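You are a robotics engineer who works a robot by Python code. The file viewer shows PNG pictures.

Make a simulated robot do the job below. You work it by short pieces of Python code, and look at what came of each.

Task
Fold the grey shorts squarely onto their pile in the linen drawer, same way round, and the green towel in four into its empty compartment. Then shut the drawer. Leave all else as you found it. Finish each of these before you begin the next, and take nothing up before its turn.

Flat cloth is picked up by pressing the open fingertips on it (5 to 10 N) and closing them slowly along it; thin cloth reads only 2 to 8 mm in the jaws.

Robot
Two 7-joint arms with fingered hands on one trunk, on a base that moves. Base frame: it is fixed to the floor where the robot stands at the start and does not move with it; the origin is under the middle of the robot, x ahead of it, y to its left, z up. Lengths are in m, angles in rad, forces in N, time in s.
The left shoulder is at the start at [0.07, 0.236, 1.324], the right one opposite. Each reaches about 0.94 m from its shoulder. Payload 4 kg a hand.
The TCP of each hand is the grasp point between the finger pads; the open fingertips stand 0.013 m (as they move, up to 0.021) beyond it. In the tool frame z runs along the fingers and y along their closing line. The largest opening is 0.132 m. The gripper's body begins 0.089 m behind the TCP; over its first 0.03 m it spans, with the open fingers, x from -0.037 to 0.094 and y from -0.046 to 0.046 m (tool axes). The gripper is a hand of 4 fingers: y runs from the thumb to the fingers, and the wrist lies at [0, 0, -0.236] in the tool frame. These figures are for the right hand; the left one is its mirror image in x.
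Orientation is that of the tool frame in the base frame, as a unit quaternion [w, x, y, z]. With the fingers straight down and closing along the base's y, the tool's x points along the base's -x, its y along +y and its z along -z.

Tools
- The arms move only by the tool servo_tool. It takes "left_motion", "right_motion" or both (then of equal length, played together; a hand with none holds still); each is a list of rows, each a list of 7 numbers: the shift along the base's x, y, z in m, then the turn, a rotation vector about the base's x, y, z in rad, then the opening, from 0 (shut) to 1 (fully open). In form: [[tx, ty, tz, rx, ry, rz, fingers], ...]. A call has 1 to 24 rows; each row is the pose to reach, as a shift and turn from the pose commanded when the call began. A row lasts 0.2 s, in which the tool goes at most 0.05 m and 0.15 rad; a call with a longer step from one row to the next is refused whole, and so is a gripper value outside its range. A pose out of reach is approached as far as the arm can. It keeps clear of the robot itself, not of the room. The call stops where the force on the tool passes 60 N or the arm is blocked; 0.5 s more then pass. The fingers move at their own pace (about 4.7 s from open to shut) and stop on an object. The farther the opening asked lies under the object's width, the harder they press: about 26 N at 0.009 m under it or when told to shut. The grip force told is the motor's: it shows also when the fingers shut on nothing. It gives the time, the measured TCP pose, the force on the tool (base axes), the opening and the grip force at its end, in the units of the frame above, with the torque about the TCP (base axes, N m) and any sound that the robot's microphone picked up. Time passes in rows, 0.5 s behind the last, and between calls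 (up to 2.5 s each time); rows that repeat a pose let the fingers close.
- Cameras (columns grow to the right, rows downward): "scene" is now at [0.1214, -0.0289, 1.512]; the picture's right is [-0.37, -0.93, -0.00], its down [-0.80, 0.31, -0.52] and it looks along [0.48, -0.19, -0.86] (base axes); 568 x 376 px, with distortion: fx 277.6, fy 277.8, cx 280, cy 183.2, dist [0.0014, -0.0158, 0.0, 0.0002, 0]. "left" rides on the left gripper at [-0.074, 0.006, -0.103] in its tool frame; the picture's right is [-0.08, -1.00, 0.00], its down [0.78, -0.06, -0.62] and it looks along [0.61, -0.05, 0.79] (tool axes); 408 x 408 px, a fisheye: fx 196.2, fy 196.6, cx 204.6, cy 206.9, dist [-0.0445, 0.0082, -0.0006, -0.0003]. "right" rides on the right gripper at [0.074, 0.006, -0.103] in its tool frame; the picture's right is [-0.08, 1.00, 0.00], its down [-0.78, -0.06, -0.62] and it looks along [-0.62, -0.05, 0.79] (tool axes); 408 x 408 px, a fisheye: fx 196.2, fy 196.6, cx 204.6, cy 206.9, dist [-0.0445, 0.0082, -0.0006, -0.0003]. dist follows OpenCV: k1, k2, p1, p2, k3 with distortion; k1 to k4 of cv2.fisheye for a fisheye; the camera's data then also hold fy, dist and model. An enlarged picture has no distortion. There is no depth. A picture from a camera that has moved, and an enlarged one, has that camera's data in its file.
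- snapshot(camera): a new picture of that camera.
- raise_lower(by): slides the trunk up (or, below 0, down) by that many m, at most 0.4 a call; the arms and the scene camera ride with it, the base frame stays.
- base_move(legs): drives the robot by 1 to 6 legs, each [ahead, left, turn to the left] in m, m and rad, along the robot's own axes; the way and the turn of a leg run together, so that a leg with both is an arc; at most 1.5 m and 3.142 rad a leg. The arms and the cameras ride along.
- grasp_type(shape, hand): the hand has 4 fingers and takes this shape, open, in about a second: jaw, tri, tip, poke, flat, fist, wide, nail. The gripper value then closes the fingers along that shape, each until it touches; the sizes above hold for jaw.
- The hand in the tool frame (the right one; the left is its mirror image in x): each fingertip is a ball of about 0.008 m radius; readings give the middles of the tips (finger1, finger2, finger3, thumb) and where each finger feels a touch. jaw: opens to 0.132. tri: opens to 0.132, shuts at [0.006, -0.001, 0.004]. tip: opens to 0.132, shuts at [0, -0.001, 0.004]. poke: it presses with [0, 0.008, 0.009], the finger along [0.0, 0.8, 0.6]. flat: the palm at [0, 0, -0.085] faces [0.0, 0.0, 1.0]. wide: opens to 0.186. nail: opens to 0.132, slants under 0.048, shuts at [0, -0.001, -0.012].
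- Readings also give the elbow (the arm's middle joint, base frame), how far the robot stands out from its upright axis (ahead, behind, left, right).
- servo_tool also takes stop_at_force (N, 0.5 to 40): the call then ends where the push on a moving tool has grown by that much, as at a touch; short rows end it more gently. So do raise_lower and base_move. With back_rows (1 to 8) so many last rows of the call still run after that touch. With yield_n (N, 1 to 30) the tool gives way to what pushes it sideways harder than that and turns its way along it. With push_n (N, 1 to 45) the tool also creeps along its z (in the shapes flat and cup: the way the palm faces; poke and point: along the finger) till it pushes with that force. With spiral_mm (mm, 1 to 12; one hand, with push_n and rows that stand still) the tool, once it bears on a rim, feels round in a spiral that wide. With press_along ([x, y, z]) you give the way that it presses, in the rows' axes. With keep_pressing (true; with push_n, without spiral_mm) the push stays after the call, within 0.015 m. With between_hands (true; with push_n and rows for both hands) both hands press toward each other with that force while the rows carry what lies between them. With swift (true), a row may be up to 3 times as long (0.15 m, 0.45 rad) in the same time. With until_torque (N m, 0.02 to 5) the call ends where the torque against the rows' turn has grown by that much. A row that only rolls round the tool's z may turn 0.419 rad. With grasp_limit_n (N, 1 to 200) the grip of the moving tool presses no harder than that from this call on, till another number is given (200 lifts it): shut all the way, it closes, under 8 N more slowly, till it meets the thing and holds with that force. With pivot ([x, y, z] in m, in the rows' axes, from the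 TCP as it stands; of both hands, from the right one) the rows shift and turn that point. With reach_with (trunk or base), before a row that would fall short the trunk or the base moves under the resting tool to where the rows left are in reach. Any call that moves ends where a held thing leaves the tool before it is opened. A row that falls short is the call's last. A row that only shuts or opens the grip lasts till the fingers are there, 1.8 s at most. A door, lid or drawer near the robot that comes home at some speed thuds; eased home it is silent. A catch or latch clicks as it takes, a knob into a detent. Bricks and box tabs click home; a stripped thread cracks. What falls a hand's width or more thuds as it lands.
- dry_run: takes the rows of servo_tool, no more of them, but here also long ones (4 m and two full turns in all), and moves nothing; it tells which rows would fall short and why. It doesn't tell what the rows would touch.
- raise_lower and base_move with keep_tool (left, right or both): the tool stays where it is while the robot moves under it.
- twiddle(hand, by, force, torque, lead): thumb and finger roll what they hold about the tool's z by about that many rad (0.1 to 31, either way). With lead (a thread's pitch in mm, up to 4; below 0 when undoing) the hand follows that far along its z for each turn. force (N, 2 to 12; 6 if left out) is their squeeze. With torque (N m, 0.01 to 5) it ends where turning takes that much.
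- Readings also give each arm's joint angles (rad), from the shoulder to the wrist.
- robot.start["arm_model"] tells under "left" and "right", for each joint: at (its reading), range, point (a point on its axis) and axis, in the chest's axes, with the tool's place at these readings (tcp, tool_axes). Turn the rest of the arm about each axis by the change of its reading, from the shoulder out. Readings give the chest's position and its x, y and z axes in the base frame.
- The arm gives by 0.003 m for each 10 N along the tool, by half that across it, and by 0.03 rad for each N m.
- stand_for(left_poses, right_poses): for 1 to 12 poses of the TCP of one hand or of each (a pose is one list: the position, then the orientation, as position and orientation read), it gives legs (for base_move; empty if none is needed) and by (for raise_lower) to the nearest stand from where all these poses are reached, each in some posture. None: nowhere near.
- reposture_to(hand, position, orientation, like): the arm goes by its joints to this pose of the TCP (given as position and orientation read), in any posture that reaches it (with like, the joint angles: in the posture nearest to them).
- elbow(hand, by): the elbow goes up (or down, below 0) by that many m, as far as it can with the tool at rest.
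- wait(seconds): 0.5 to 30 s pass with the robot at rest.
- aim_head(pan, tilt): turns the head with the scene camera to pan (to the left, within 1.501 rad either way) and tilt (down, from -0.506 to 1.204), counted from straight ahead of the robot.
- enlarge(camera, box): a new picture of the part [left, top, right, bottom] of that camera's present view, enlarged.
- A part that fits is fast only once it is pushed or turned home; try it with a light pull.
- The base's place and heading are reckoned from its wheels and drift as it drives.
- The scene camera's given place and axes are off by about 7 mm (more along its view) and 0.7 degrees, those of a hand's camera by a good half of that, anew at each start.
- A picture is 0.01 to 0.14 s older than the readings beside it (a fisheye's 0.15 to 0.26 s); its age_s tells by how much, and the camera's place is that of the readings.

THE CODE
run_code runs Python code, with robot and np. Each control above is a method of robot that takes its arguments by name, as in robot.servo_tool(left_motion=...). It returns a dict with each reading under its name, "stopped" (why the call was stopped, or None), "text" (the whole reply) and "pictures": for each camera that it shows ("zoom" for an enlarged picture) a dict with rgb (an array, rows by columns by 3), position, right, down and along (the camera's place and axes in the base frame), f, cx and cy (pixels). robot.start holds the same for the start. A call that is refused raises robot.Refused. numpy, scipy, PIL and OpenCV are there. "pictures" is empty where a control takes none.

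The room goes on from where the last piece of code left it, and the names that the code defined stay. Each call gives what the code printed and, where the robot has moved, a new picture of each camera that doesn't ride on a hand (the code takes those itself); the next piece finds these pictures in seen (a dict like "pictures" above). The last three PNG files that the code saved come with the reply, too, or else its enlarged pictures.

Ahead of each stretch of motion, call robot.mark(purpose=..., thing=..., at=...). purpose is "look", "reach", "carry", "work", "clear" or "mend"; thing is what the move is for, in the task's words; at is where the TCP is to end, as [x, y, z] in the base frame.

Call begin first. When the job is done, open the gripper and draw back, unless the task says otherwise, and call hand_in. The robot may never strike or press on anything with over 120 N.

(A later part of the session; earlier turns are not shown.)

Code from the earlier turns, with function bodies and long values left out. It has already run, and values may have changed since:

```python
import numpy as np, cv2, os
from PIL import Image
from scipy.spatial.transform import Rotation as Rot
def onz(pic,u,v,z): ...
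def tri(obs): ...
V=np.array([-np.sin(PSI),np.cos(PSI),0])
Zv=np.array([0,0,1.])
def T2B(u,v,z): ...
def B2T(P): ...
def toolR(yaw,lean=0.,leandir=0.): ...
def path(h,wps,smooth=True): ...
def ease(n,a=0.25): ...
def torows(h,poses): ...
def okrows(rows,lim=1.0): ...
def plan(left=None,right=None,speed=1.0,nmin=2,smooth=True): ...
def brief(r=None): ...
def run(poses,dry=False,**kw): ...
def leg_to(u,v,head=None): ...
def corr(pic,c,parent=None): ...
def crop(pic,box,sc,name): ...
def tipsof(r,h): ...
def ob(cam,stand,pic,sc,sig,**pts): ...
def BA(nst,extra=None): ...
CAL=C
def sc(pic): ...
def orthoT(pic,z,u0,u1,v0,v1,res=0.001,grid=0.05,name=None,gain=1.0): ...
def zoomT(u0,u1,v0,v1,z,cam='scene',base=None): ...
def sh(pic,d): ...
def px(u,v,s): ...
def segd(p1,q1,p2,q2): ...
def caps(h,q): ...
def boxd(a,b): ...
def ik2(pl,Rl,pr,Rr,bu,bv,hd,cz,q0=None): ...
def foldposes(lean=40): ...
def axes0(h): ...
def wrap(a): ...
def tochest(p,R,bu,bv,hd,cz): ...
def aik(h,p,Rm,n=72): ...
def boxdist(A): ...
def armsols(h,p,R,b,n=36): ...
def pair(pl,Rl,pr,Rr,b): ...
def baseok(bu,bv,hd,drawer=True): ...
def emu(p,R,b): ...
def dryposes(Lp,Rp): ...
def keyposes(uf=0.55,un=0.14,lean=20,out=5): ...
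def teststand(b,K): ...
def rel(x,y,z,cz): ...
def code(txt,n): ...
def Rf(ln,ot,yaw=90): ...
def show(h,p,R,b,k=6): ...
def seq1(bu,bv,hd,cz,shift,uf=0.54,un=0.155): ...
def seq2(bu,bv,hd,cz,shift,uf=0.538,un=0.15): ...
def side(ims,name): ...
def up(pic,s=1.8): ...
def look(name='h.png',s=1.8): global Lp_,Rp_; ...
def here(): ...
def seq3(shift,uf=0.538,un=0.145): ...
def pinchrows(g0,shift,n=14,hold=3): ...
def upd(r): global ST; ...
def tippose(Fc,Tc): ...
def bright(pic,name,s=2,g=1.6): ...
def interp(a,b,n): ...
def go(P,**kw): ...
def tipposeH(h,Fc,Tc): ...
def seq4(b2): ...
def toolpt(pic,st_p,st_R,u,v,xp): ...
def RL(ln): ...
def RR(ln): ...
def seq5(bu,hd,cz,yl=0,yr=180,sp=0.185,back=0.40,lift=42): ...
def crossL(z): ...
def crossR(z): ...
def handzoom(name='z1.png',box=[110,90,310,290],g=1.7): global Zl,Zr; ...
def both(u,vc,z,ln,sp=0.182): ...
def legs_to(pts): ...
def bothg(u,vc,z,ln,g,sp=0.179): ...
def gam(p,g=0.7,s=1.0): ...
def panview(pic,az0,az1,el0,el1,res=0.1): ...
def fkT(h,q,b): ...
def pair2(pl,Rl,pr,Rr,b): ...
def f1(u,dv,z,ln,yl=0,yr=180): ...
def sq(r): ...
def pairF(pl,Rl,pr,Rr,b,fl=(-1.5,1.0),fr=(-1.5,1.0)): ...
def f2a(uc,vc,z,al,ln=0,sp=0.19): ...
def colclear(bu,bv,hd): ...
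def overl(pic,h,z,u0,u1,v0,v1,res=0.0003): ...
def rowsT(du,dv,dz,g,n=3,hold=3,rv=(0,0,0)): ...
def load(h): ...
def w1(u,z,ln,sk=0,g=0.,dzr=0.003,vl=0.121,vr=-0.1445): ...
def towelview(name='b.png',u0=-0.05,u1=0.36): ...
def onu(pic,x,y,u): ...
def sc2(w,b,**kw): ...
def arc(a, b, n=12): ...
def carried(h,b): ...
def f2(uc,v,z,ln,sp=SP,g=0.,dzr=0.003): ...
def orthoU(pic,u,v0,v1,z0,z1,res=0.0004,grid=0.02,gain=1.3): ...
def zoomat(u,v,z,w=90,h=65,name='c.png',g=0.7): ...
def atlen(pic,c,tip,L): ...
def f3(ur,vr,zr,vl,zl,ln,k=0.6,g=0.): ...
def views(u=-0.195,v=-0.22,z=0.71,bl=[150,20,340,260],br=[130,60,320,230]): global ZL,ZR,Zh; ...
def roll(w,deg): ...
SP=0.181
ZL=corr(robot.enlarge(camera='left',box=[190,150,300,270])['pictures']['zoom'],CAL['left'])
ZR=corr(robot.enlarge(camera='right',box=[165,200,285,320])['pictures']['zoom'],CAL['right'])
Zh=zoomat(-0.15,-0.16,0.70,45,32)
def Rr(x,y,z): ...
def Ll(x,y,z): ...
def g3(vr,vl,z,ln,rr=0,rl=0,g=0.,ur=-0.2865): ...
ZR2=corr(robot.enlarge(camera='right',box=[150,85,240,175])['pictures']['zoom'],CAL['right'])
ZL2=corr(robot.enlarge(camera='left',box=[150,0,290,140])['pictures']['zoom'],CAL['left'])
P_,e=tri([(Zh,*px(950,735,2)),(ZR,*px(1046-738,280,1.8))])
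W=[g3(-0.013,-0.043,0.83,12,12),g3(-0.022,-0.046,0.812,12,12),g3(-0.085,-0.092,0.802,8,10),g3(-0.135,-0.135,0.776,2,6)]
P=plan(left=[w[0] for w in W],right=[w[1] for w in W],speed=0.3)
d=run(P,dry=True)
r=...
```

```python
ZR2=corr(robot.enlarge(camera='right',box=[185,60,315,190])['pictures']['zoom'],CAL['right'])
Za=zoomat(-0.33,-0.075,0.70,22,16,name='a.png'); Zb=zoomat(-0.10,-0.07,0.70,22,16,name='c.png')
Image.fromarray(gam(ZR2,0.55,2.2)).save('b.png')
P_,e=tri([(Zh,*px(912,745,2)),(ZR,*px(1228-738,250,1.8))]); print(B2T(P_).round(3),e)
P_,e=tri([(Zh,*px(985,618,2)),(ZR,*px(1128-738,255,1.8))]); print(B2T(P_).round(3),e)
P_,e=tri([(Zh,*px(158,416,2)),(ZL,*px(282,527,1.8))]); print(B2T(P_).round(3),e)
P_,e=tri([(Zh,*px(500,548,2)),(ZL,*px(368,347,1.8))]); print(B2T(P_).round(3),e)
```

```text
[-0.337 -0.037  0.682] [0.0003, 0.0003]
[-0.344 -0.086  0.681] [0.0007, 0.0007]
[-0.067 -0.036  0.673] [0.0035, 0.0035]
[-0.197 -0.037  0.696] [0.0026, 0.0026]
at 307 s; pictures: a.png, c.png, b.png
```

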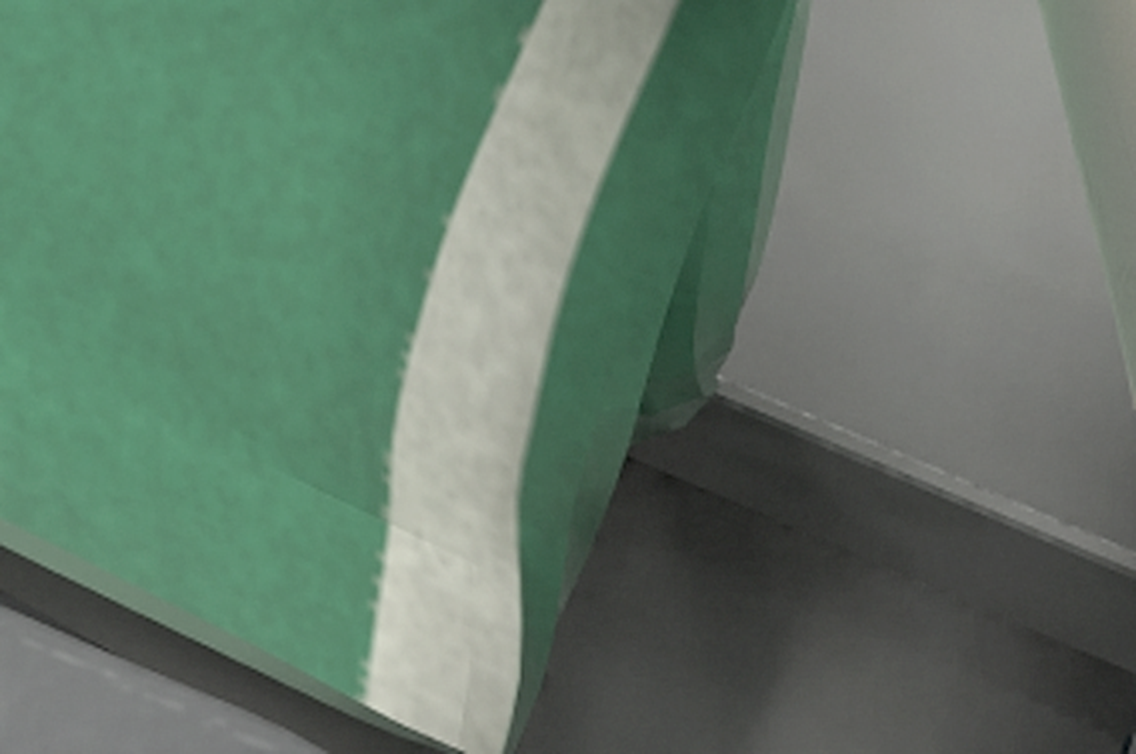

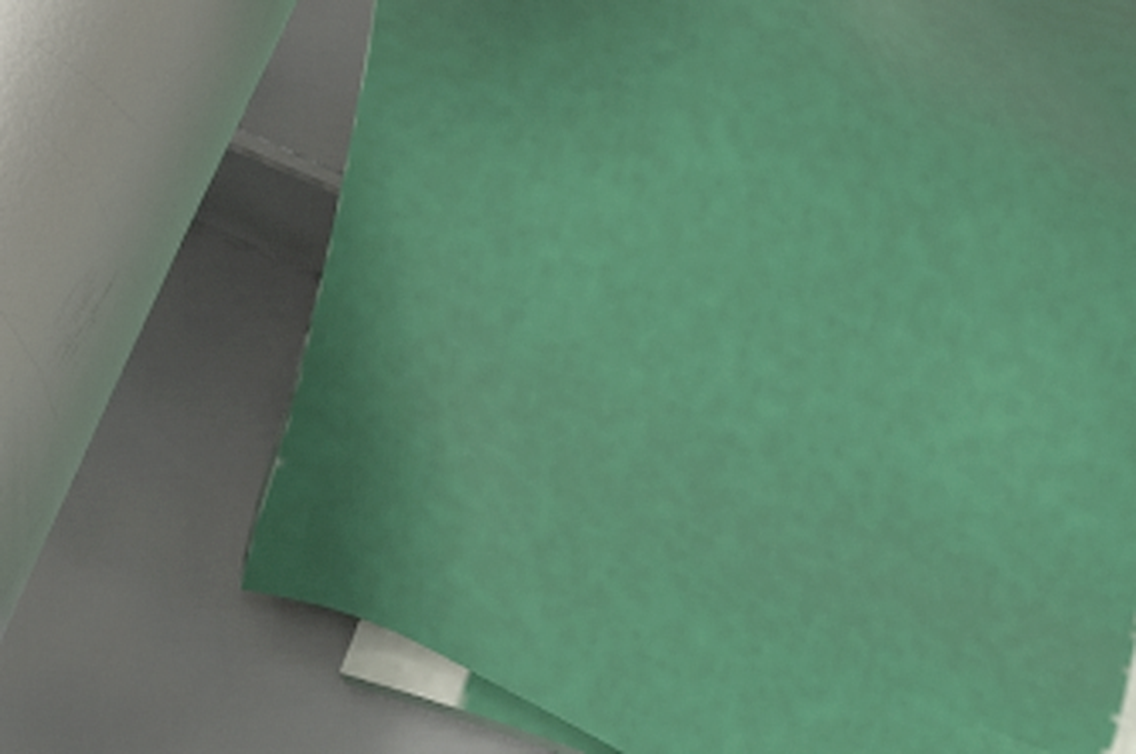

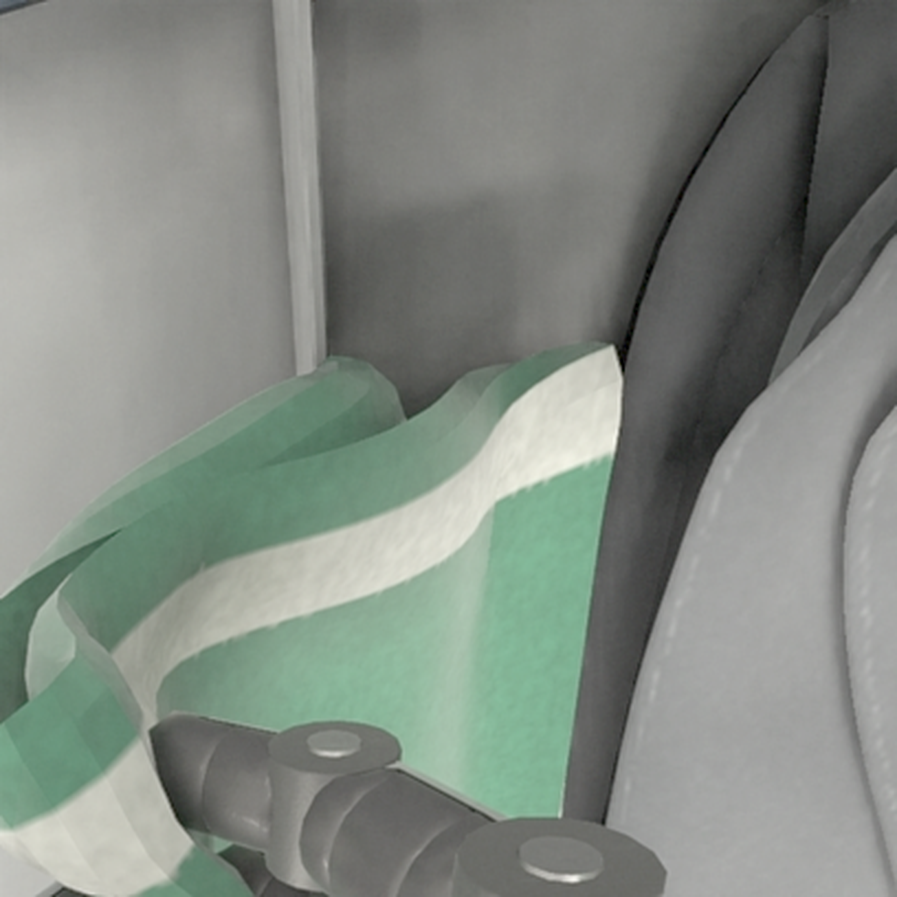

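```python
def yawed(w,deg): return (w[0],Rot.from_rotvec(Zv*np.radians(deg))*w[1],w[2])
def g4(vr,zr,vl,zl,ln,yl=0,yr=0,sp=SP,g=0.,ur=-0.2865):
    dz=zl-(zr-0.003); dv=vl-vr; du=np.sqrt(sp**2-dz**2-dv**2)
    T=Rot.from_rotvec(Zv*np.arctan2(dv,du))*Rot.from_rotvec(-V*np.arctan2(dz,du))
    return yawed((T2B(ur+du,vl,zl),T*toolR(-90,ln,-90),g),yl),yawed((T2B(ur,vr,zr),T*toolR(90,ln,-90),g),yr)
W=[g4(-0.15,0.828,-0.15,0.82,18,-5),g4(-0.235,0.838,-0.235,0.82,42,-28,0,0.177)]
P=plan(left=[w[0] for w in W],right=[w[1] for w in W],speed=0.5); d=run(P,dry=True)
W2=W+[g4(-0.225,0.80,-0.225,0.785,45,-28,0,0.177),g4(-0.19,0.765,-0.19,0.756,45,-20,0,0.178),g4(-0.16,0.725,-0.16,0.72,38,-8),g4(-0.14,0.703,-0.14,0.70,31,0)]
d=robot.dry_run(left_motion=torows('left',[w[0] for w in W2]),right_motion=torows('right',[w[1] for w in W2])); print(d['text'])
for w in W2: 
    p,R_,_=w[0]; print(B2T(p).round(3),'wrist',B2T(p+R_.apply([0,0,-0.236])).round(3),'body far corner',B2T(p+R_.apply([0.04,0.046,-0.1])).round(3),B2T(p+R_.apply([0.04,-0.046,-0.1])).round(3))
```

```text
15 rows; dry: left hand would fall short: row 6, 7, 8, 9, 10, 11, 12, 13, 14, 15 (row 6: the arm would meet the robot's body; short by 0.005 m and 0.07 rad; another posture of the arm reaches the last pose; with reach_with the robot looks for a place from which the rows are in reach)
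left fingertips at the last pose, as now bent (base frame): [[0.397, -0.423, 0.825], [0.411, -0.443, 0.826], [0.434, -0.449, 0.82], [0.422, -0.425, 0.812]]
right fingertips at the last pose, as now bent (base frame): [[0.223, -0.398, 0.831], [0.245, -0.396, 0.821], [0.268, -0.404, 0.827], [0.245, -0.41, 0.842]]
left hand would fall short: row 2, 3, 4, 5, 6 (row 2: the arm would meet the robot's body; short by 0.085 m and 0.559 rad; another posture of the arm reaches the last pose; with reach_with the robot looks for a place from which the rows are in reach)
left fingertips at the last pose, as now bent (base frame): [[0.414, -0.342, 0.701], [0.435, -0.353, 0.702], [0.459, -0.347, 0.7], [0.439, -0.33, 0.693]]
right fingertips at the last pose, as now bent (base frame): [[0.237, -0.302, 0.695], [0.26, -0.3, 0.688], [0.282, -0.308, 0.695], [0.258, -0.317, 0.705]]
[-0.106 -0.15   0.82 ] wrist [-0.093 -0.078  1.044] body far corner [-0.064 -0.167  0.928] [-0.057 -0.079  0.9  ]
[-0.11  -0.235  0.82 ] wrist [-0.023 -0.103  0.995] body far corner [-0.052 -0.229  0.921] [-0.024 -0.166  0.86 ]
[-0.11  -0.225  0.785] wrist [-0.022 -0.083  0.951] body far corner [-0.051 -0.213  0.885] [-0.024 -0.154  0.82 ]
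[-0.109 -0.19   0.756] wrist [-0.046 -0.035  0.923] body far corner [-0.055 -0.169  0.858] [-0.035 -0.107  0.793]
[-0.106 -0.16   0.72 ] wrist [-0.083 -0.016  0.906] body far corner [-0.061 -0.141  0.827] [-0.052 -0.069  0.77 ]
[-0.105 -0.14   0.7  ] wrist [-0.106 -0.018  0.902] body far corner [-0.065 -0.128  0.809] [-0.065 -0.049  0.762]
at 307 s; pictures: scene
```

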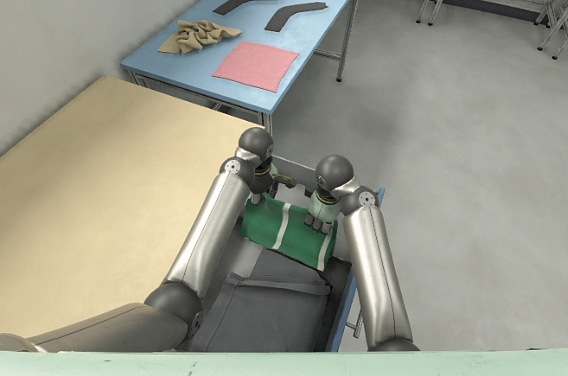

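```python
def dr(Ws,both=True):
    kw={'left_motion':torows('left',[w[0] for w in Ws])}
    if both: kw['right_motion']=torows('right',[w[1] for w in Ws])
    d=robot.dry_run(**kw); return ' | '.join(l for l in d['text'].split('\n') if 'fingertips' not in l)
for yl in (0,-12,-25):
    Ws=[g4(-0.15,0.828,-0.15,0.82,18,0),g4(-0.19,0.835,-0.19,0.82,32,0),g4(-0.22,0.838,-0.22,0.82,45,0),g4(-0.235,0.838,-0.235,0.82,45,yl/2,0,0.179),g4(-0.235,0.838,-0.235,0.82,45,yl,0,0.177),g4(-0.225,0.80,-0.225,0.785,45,yl,0,0.177),g4(-0.19,0.765,-0.19,0.756,45,yl*0.7,0,0.178),g4(-0.16,0.725,-0.16,0.72,38,yl*0.3),g4(-0.14,0.703,-0.14,0.70,31,0)]
    print(yl,dr(Ws))
```

```text
0 every row is in reach
-12 every row is in reach
-25 every row is in reach
at 307 s; pictures: scene
```

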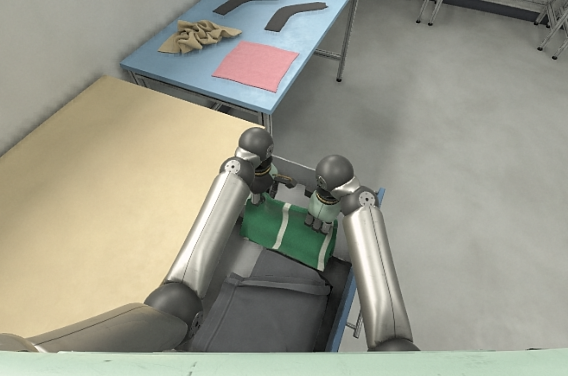

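```python
robot.mark(purpose='mend',thing='green towel',at=list(map(float,T2B(-0.196,-0.235,0.83))))
Ws=[g4(-0.15,0.828,-0.15,0.82,18,0),g4(-0.19,0.835,-0.19,0.82,32,0),g4(-0.22,0.838,-0.22,0.82,45,-2),g4(-0.235,0.838,-0.235,0.82,45,-25,0,0.177)]
P=plan(left=[w[0] for w in Ws],right=[w[1] for w in Ws],speed=0.6); d=run(P,dry=True)
if 'short' not in d['text']:
    r=go(P); brief(r)
    views(-0.17,-0.25,0.74,bl=[130,20,340,280],br=[120,60,320,320])
```

```text
17 rows; dry: every row is in reach
left fingertips at the last pose, as now bent (base frame): [[0.396, -0.424, 0.826], [0.412, -0.443, 0.826], [0.435, -0.448, 0.82], [0.422, -0.426, 0.812]]
right fingertips at the last pose, as now bent (base frame): [[0.223, -0.398, 0.831], [0.245, -0.397, 0.821], [0.268, -0.404, 0.827], [0.245, -0.41, 0.842]]
t 311.2 stopped: None base [0.2324, 0.1723, -1.269] chest z 1.2905
  left T [-0.1108 -0.235   0.8194] F [-1.5, -0.7, -1.0] w 0.0072 gf 14.1 q [0.323, -0.141, 0.091, 1.367, -1.014, -0.977, 0.122] elb [-0.12  0.23  0.97]
  right T [-0.2869 -0.2352  0.838 ] F [1.0, -0.3, -0.2] w 0.0057 gf 13.9 q [0.56, 0.506, -1.051, 1.829, -0.707, -1.655, -1.058] elb [-0.62 -0.05  1.03]
  > left joints allow a turn about the tool's z of: [4.887, 0.0]
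  > right joints allow a turn about the tool's z of: [5.411, -2.443]
at 312 s; pictures: scene, h.png, b.png, c.png
```

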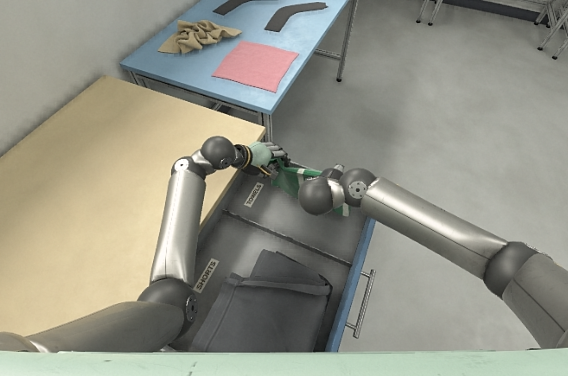

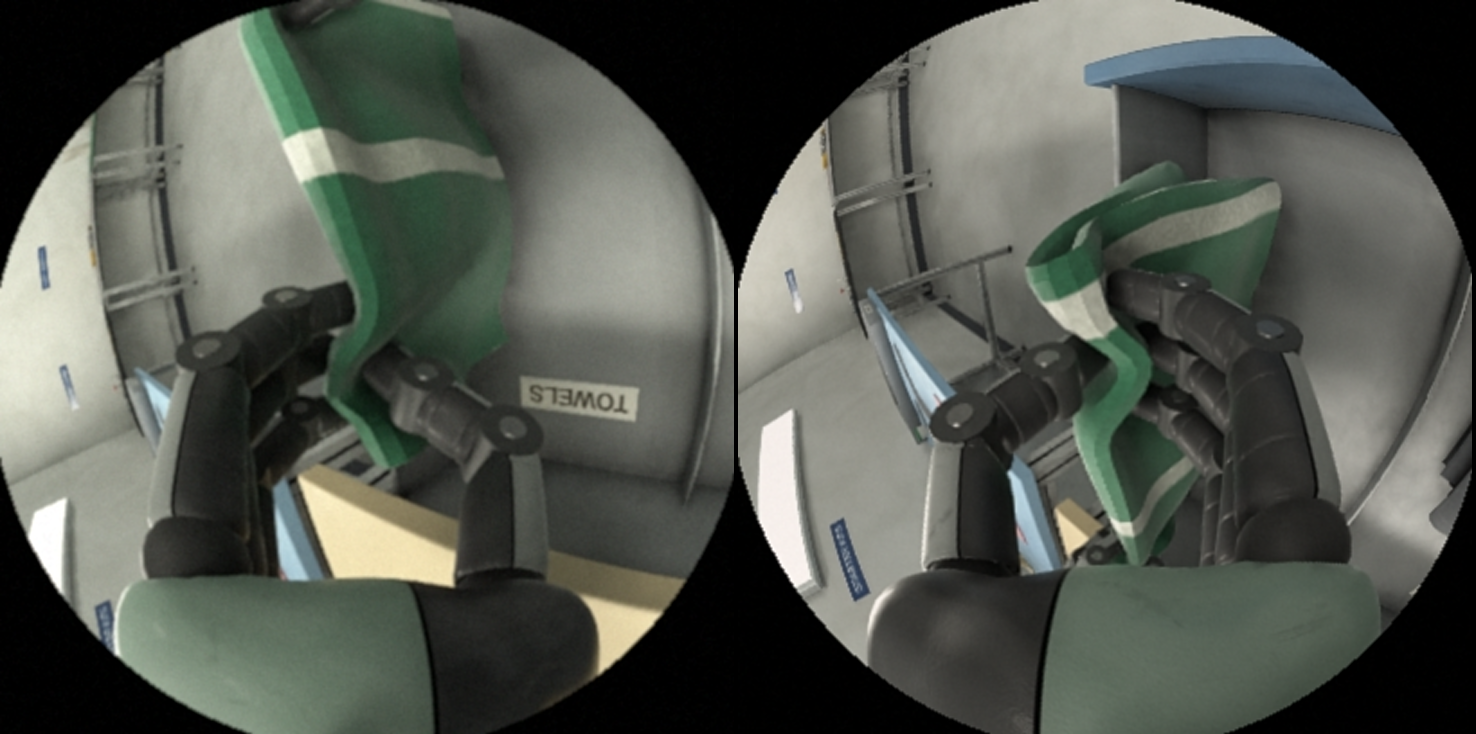

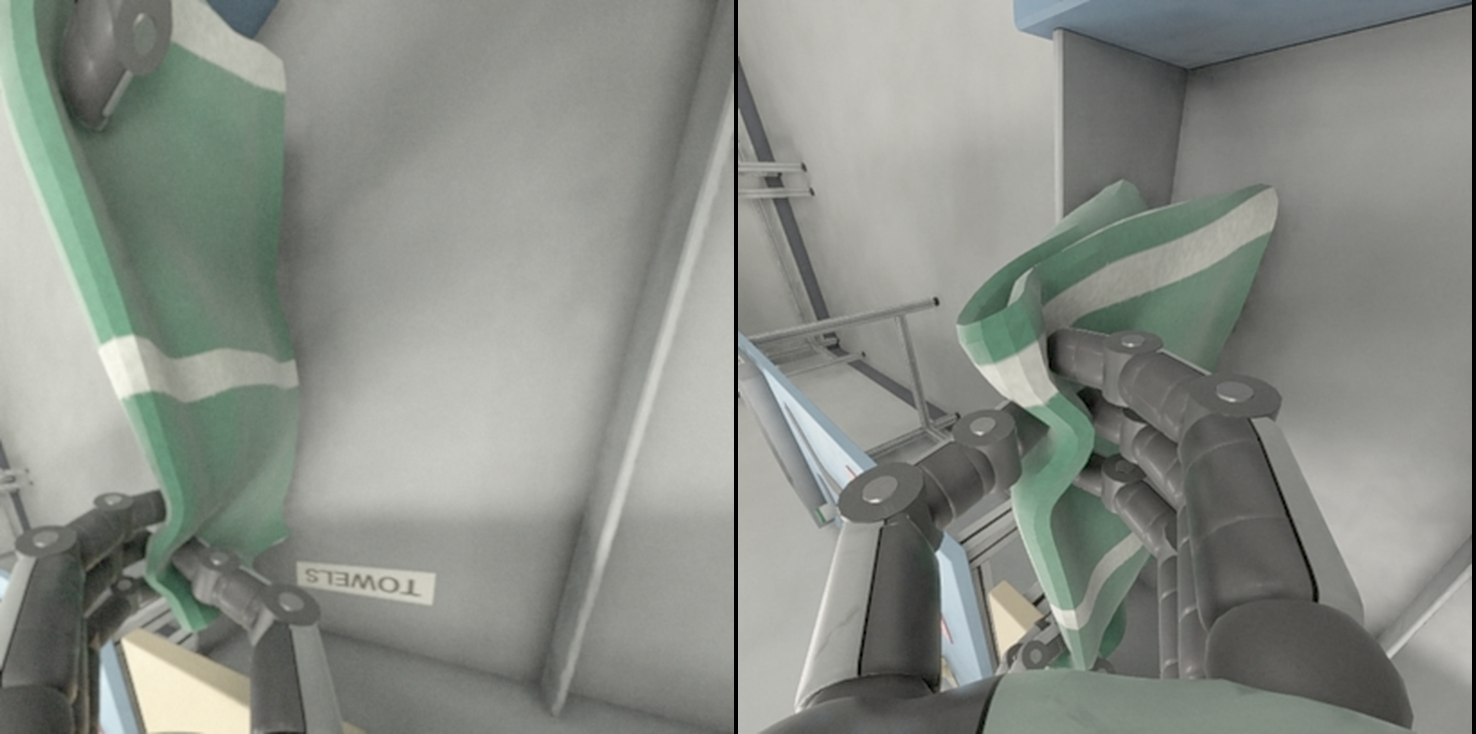

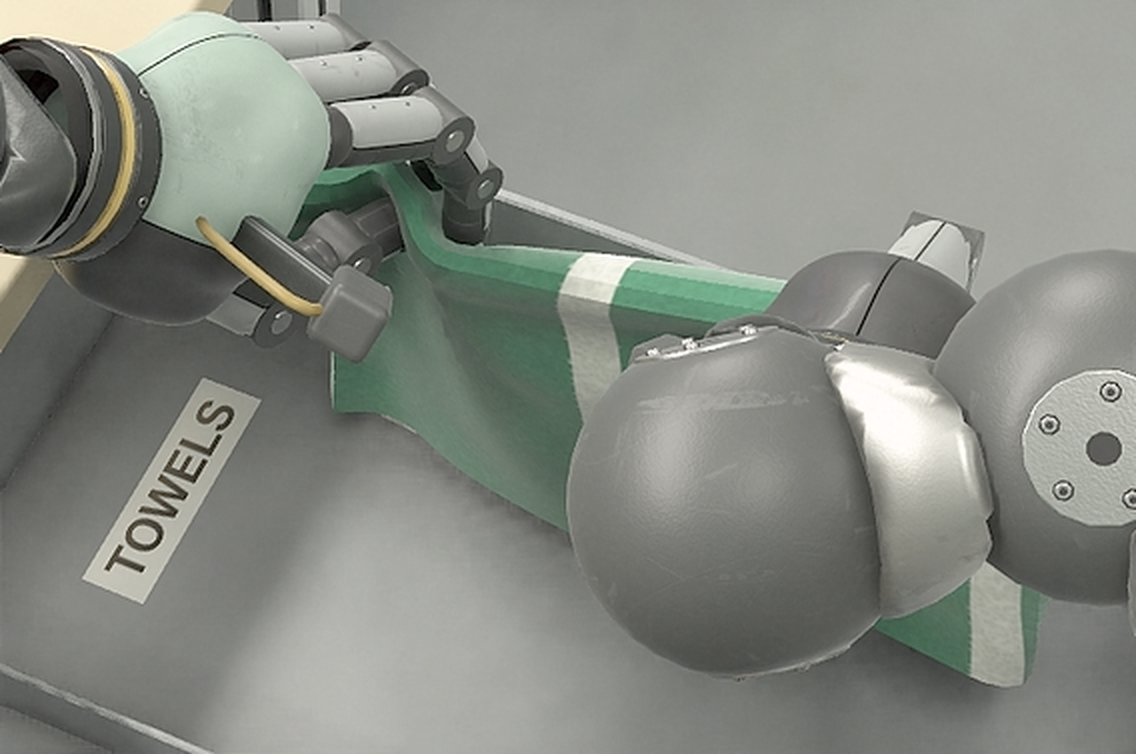

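```python
def T_(obs): 
    P_,e=tri(obs); return B2T(P_).round(3),e
print('near left', T_([(Zh,*px(1020,686,2)),(ZR,*px(1272-738,188,1.8))]), T_([(ZL,*px(283,62,1.8)),(ZR,*px(1277-738,200,1.8))]), T_([(ZL,*px(286,90,1.8)),(Zh,*px(970,679,2))]))
print('far corner', T_([(Zh,*px(332,411,2)),(ZL,*px(288,539,1.8))]))
for z in (0.66,0.675,0.69):
    print(z,[tuple(Ll(x,y,z)[:2]) for x,y in [(285,90),(280,200),(277,290),(297,360),(298,388),(295,460),(284,515),(288,539)]])
    print(z,[tuple(B2T(onz(Zh,*px(x,y,2),z)).round(3)[:2]) for x,y in [(332,411),(380,415),(420,435),(480,485),(565,528),(880,632),(970,679)]])
    print(z,'near right',Rr(1122,182,z))
```

```text
near left (array([-0.351, -0.237,  0.675]), [0.0, 0.0]) (array([-0.347, -0.223,  0.692]), [0.004, 0.004]) (array([-0.333, -0.219,  0.695]), [0.0017, 0.0017])
far corner (array([-0.083, -0.229,  0.693]), [0.0003, 0.0003])
0.66 [(np.float64(-0.364), np.float64(-0.231)), (np.float64(-0.317), np.float64(-0.237)), (np.float64(-0.269), np.float64(-0.242)), (np.float64(-0.218), np.float64(-0.229)), (np.float64(-0.199), np.float64(-0.229)), (np.float64(-0.145), np.float64(-0.234)), (np.float64(-0.097), np.float64(-0.246)), (np.float64(-0.074), np.float64(-0.244))]
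0.66 [(np.float64(-0.073), np.float64(-0.249)), (np.float64(-0.09), np.float64(-0.255)), (np.float64(-0.108), np.float64(-0.253)), (np.float64(-0.139), np.float64(-0.242)), (np.float64(-0.176), np.float64(-0.238)), (np.float64(-0.298), np.float64(-0.245)), (np.float64(-0.334), np.float64(-0.24))]
0.66 near right [-0.355 -0.339  0.66 ]
0.675 [(np.float64(-0.35), np.float64(-0.225)), (np.float64(-0.306), np.float64(-0.231)), (np.float64(-0.262), np.float64(-0.236)), (np.float64(-0.214), np.float64(-0.224)), (np.float64(-0.196), np.float64(-0.224)), (np.float64(-0.145), np.float64(-0.228)), (np.float64(-0.1), np.float64(-0.24)), (np.float64(-0.078), np.float64(-0.237))]
0.675 [(np.float64(-0.077), np.float64(-0.24)), (np.float64(-0.095), np.float64(-0.246)), (np.float64(-0.112), np.float64(-0.244)), (np.float64(-0.142), np.float64(-0.233)), (np.float64(-0.178), np.float64(-0.229)), (np.float64(-0.299), np.float64(-0.236)), (np.float64(-0.334), np.float64(-0.232))]
0.675 near right [-0.355 -0.328  0.675]
0.69 [(np.float64(-0.337), np.float64(-0.219)), (np.float64(-0.296), np.float64(-0.225)), (np.float64(-0.254), np.float64(-0.229)), (np.float64(-0.21), np.float64(-0.218)), (np.float64(-0.193), np.float64(-0.218)), (np.float64(-0.146), np.float64(-0.222)), (np.float64(-0.103), np.float64(-0.233)), (np.float64(-0.083), np.float64(-0.231))]
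0.69 [(np.float64(-0.082), np.float64(-0.231)), (np.float64(-0.099), np.float64(-0.237)), (np.float64(-0.117), np.float64(-0.235)), (np.float64(-0.146), np.float64(-0.225)), (np.float64(-0.181), np.float64(-0.221)), (np.float64(-0.299), np.float64(-0.228)), (np.float64(-0.334), np.float64(-0.223))]
0.69 near right [-0.355 -0.317  0.69 ]
at 312 s; pictures: none, as the robot has not moved
```

```python
WA=[g4(-0.17,0.824,-0.17,0.80,45,-25,0,0.177),g4(-0.10,0.820,-0.10,0.797,45,-22,0,0.177),g4(-0.06,0.808,-0.062,0.787,45,-18,0,0.178),g4(-0.028,0.783,-0.033,0.768,45,-12,0,0.179)]
WB=[g4(-0.075,0.752,-0.075,0.745,45,-8,0,0.18),g4(-0.11,0.727,-0.11,0.723,40,-3),g4(-0.14,0.703,-0.14,0.70,31,0)]
print(dr(WA+WB))
for w in WA+WB: 
    p,R_,_=w[0]; print(B2T(p).round(3),'wrist',B2T(p+R_.apply([0,0,-0.236])).round(3),'corners',B2T(p+R_.apply([0.04,-0.046,-0.12])).round(3),B2T(p+R_.apply([0.0,-0.055,-0.04])).round(3),'R',B2T(w[1][0]+w[1][1].apply([0.03,0.055,-0.04])).round(3),B2T(w[1][0]+w[1][1].apply([0.094,0.02,-0.103])).round(3))
```

```text
every row is in reach
[-0.111 -0.17   0.8  ] wrist [-0.022 -0.027  0.966] corners [-0.02  -0.083  0.847] [-0.084 -0.109  0.789] R [-0.318 -0.103  0.817] [-0.373 -0.083  0.893]
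[-0.111 -0.1    0.797] wrist [-0.031  0.048  0.963] corners [-0.024 -0.008  0.844] [-0.087 -0.037  0.786] R [-0.318 -0.033  0.813] [-0.373 -0.013  0.889]
[-0.109 -0.062  0.787] wrist [-0.04   0.091  0.953] corners [-0.029  0.035  0.835] [-0.089  0.002  0.776] R [-0.317  0.008  0.8  ] [-0.373  0.028  0.876]
[-0.108 -0.033  0.768] wrist [-0.058  0.127  0.935] corners [-0.038  0.071  0.818] [-0.093  0.032  0.757] R [-0.315  0.04   0.774] [-0.374  0.061  0.848]
[-0.107 -0.075  0.745] wrist [-0.08   0.09   0.912] corners [-0.049  0.036  0.796] [-0.097 -0.008  0.734] R [-0.317 -0.008  0.742] [-0.379  0.012  0.813]
[-0.106 -0.11   0.723] wrist [-0.097  0.041  0.904] corners [-0.059  0.     0.785] [-0.102 -0.042  0.718] R [-0.317 -0.042  0.722] [-0.38  -0.028  0.794]
[-0.105 -0.14   0.7  ] wrist [-0.106 -0.018  0.902] corners [-0.065 -0.039  0.779] [-0.105 -0.072  0.706] R [-0.316 -0.072  0.709] [-0.38  -0.07   0.781]
at 312 s; pictures: scene
```

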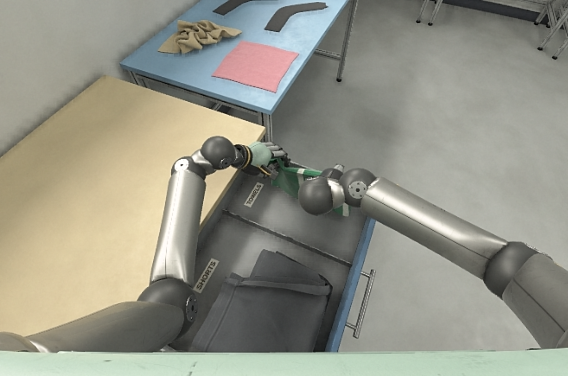

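```python
robot.mark(purpose='mend',thing='green towel',at=list(map(float,T2B(-0.196,-0.06,0.80))))
Ws=WA[:3]
P=plan(left=[w[0] for w in Ws],right=[w[1] for w in Ws],speed=0.35); d=run(P,dry=True)
if 'short' not in d['text']:
    r=go(P); brief(r)
    views(-0.17,-0.11,0.72,bl=[130,20,340,280],br=[120,60,320,320])
```

```text
13 rows; dry: every row is in reach
left fingertips at the last pose, as now bent (base frame): [[0.421, -0.257, 0.794], [0.439, -0.273, 0.795], [0.463, -0.275, 0.787], [0.447, -0.254, 0.781]]
right fingertips at the last pose, as now bent (base frame): [[0.247, -0.225, 0.802], [0.27, -0.224, 0.792], [0.292, -0.231, 0.797], [0.27, -0.238, 0.812]]
t 315.4 stopped: None base [0.2324, 0.1723, -1.269] chest z 1.2904
  left T [-0.1089 -0.0619  0.7879] F [-1.1, -0.7, -0.9] w 0.0072 gf 14.5 q [-0.155, -0.101, 0.204, 1.864, -1.176, -0.887, 0.267] elb [-0.17  0.38  0.94]
  right T [-0.2861 -0.0592  0.808 ] F [0.5, -0.4, 0.0] w 0.0057 gf 13.8 q [0.438, 0.394, -1.346, 1.967, -0.661, -1.986, -0.82] elb [-0.6  -0.    0.99]
  > left joints allow a turn about the tool's z of: [3.84, -0.349]
  > right joints allow a turn about the tool's z of: [4.363, -2.269]
at 316 s; pictures: scene, h.png, b.png, c.png
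```

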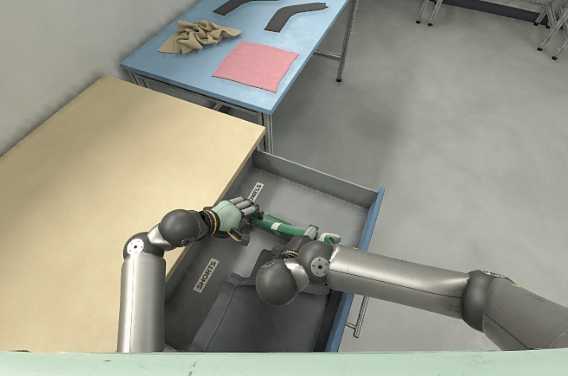

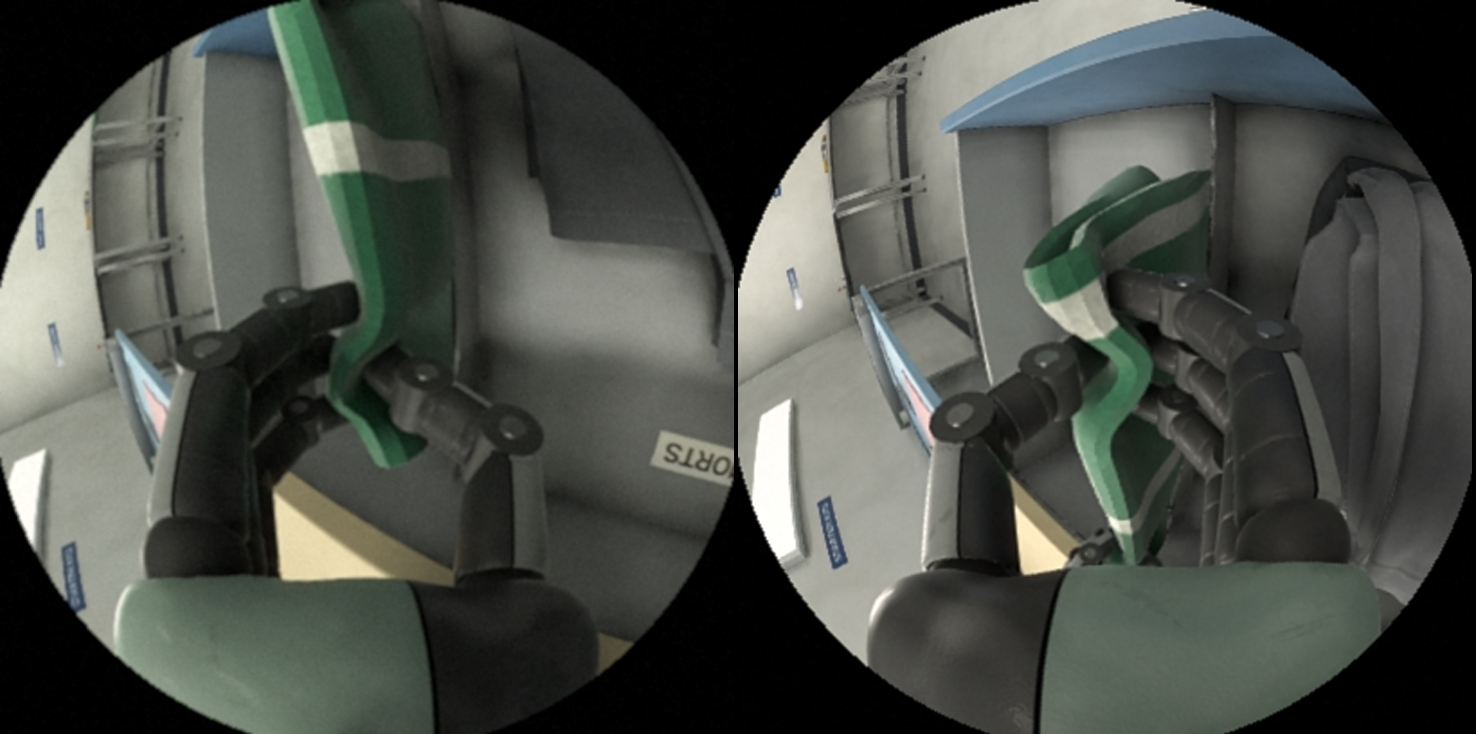

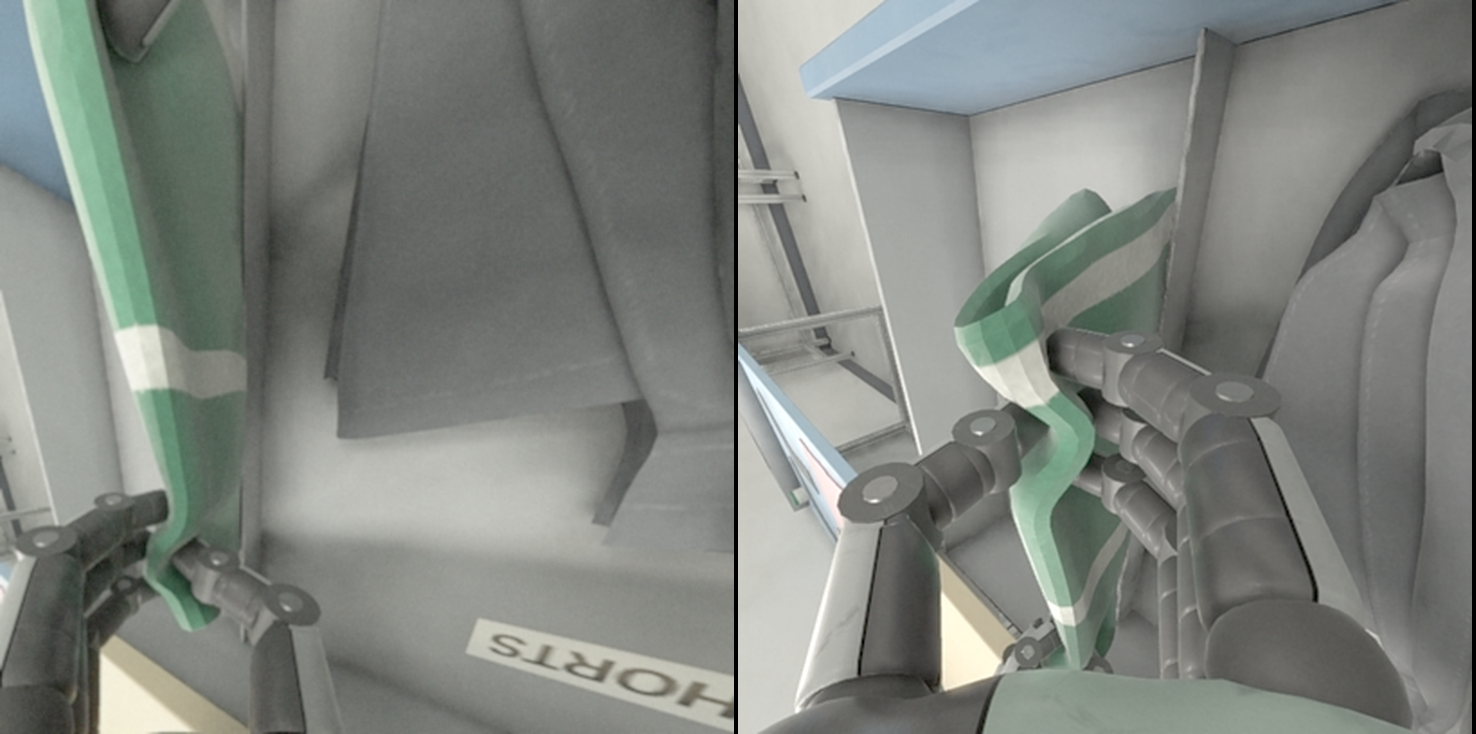

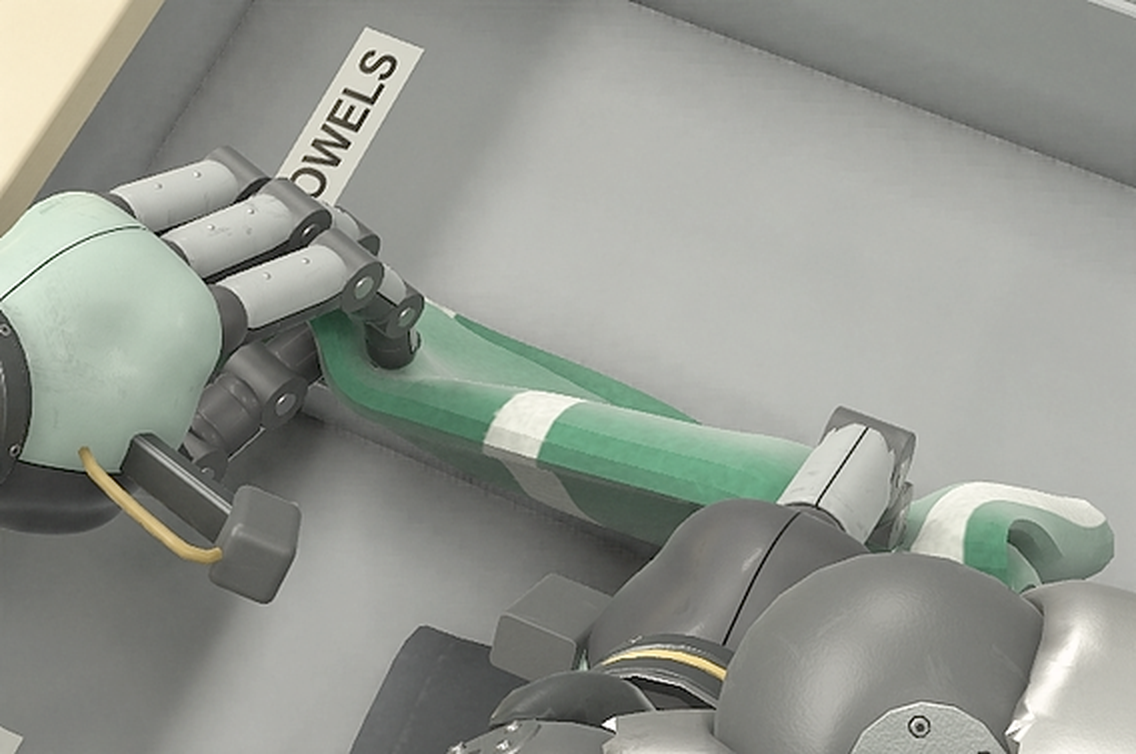

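```python
Ws=[g4(-0.035,0.79,-0.04,0.773,46,-14,0,0.179),g4(-0.018,0.768,-0.022,0.757,48,-10,0,0.179)]
P=plan(left=[w[0] for w in Ws],right=[w[1] for w in Ws],speed=0.3); d=run(P,dry=True)
if 'short' not in d['text']:
    r=go(P); brief(r)
    views(-0.17,-0.11,0.72,bl=[130,20,340,280],br=[120,60,320,320])
```

```text
5 rows; dry: every row is in reach
left fingertips at the last pose, as now bent (base frame): [[0.427, -0.221, 0.762], [0.447, -0.234, 0.765], [0.472, -0.233, 0.758], [0.453, -0.215, 0.75]]
right fingertips at the last pose, as now bent (base frame): [[0.253, -0.184, 0.76], [0.276, -0.184, 0.752], [0.298, -0.192, 0.758], [0.275, -0.197, 0.772]]
t 317.2 stopped: None base [0.2324, 0.1723, -1.269] chest z 1.2898
  left T [-0.1076 -0.0222  0.7558] F [-1.5, -0.7, -0.6] w 0.0072 gf 14.2 q [-0.396, -0.147, 0.171, 1.932, -0.806, -0.747, -0.059] elb [-0.22  0.45  0.96]
  right T [-0.2868 -0.0187  0.7683] F [0.9, -0.2, 0.4] w 0.0057 gf 14.1 q [0.494, 0.339, -1.576, 1.862, -0.684, -1.997, -0.532] elb [-0.57 -0.01  0.99]
  > left joints allow a turn about the tool's z of: [3.665, 0.0]
  > right joints allow a turn about the tool's z of: [4.189, -2.443]
at 317 s; pictures: scene, h.png, b.png, c.png
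```

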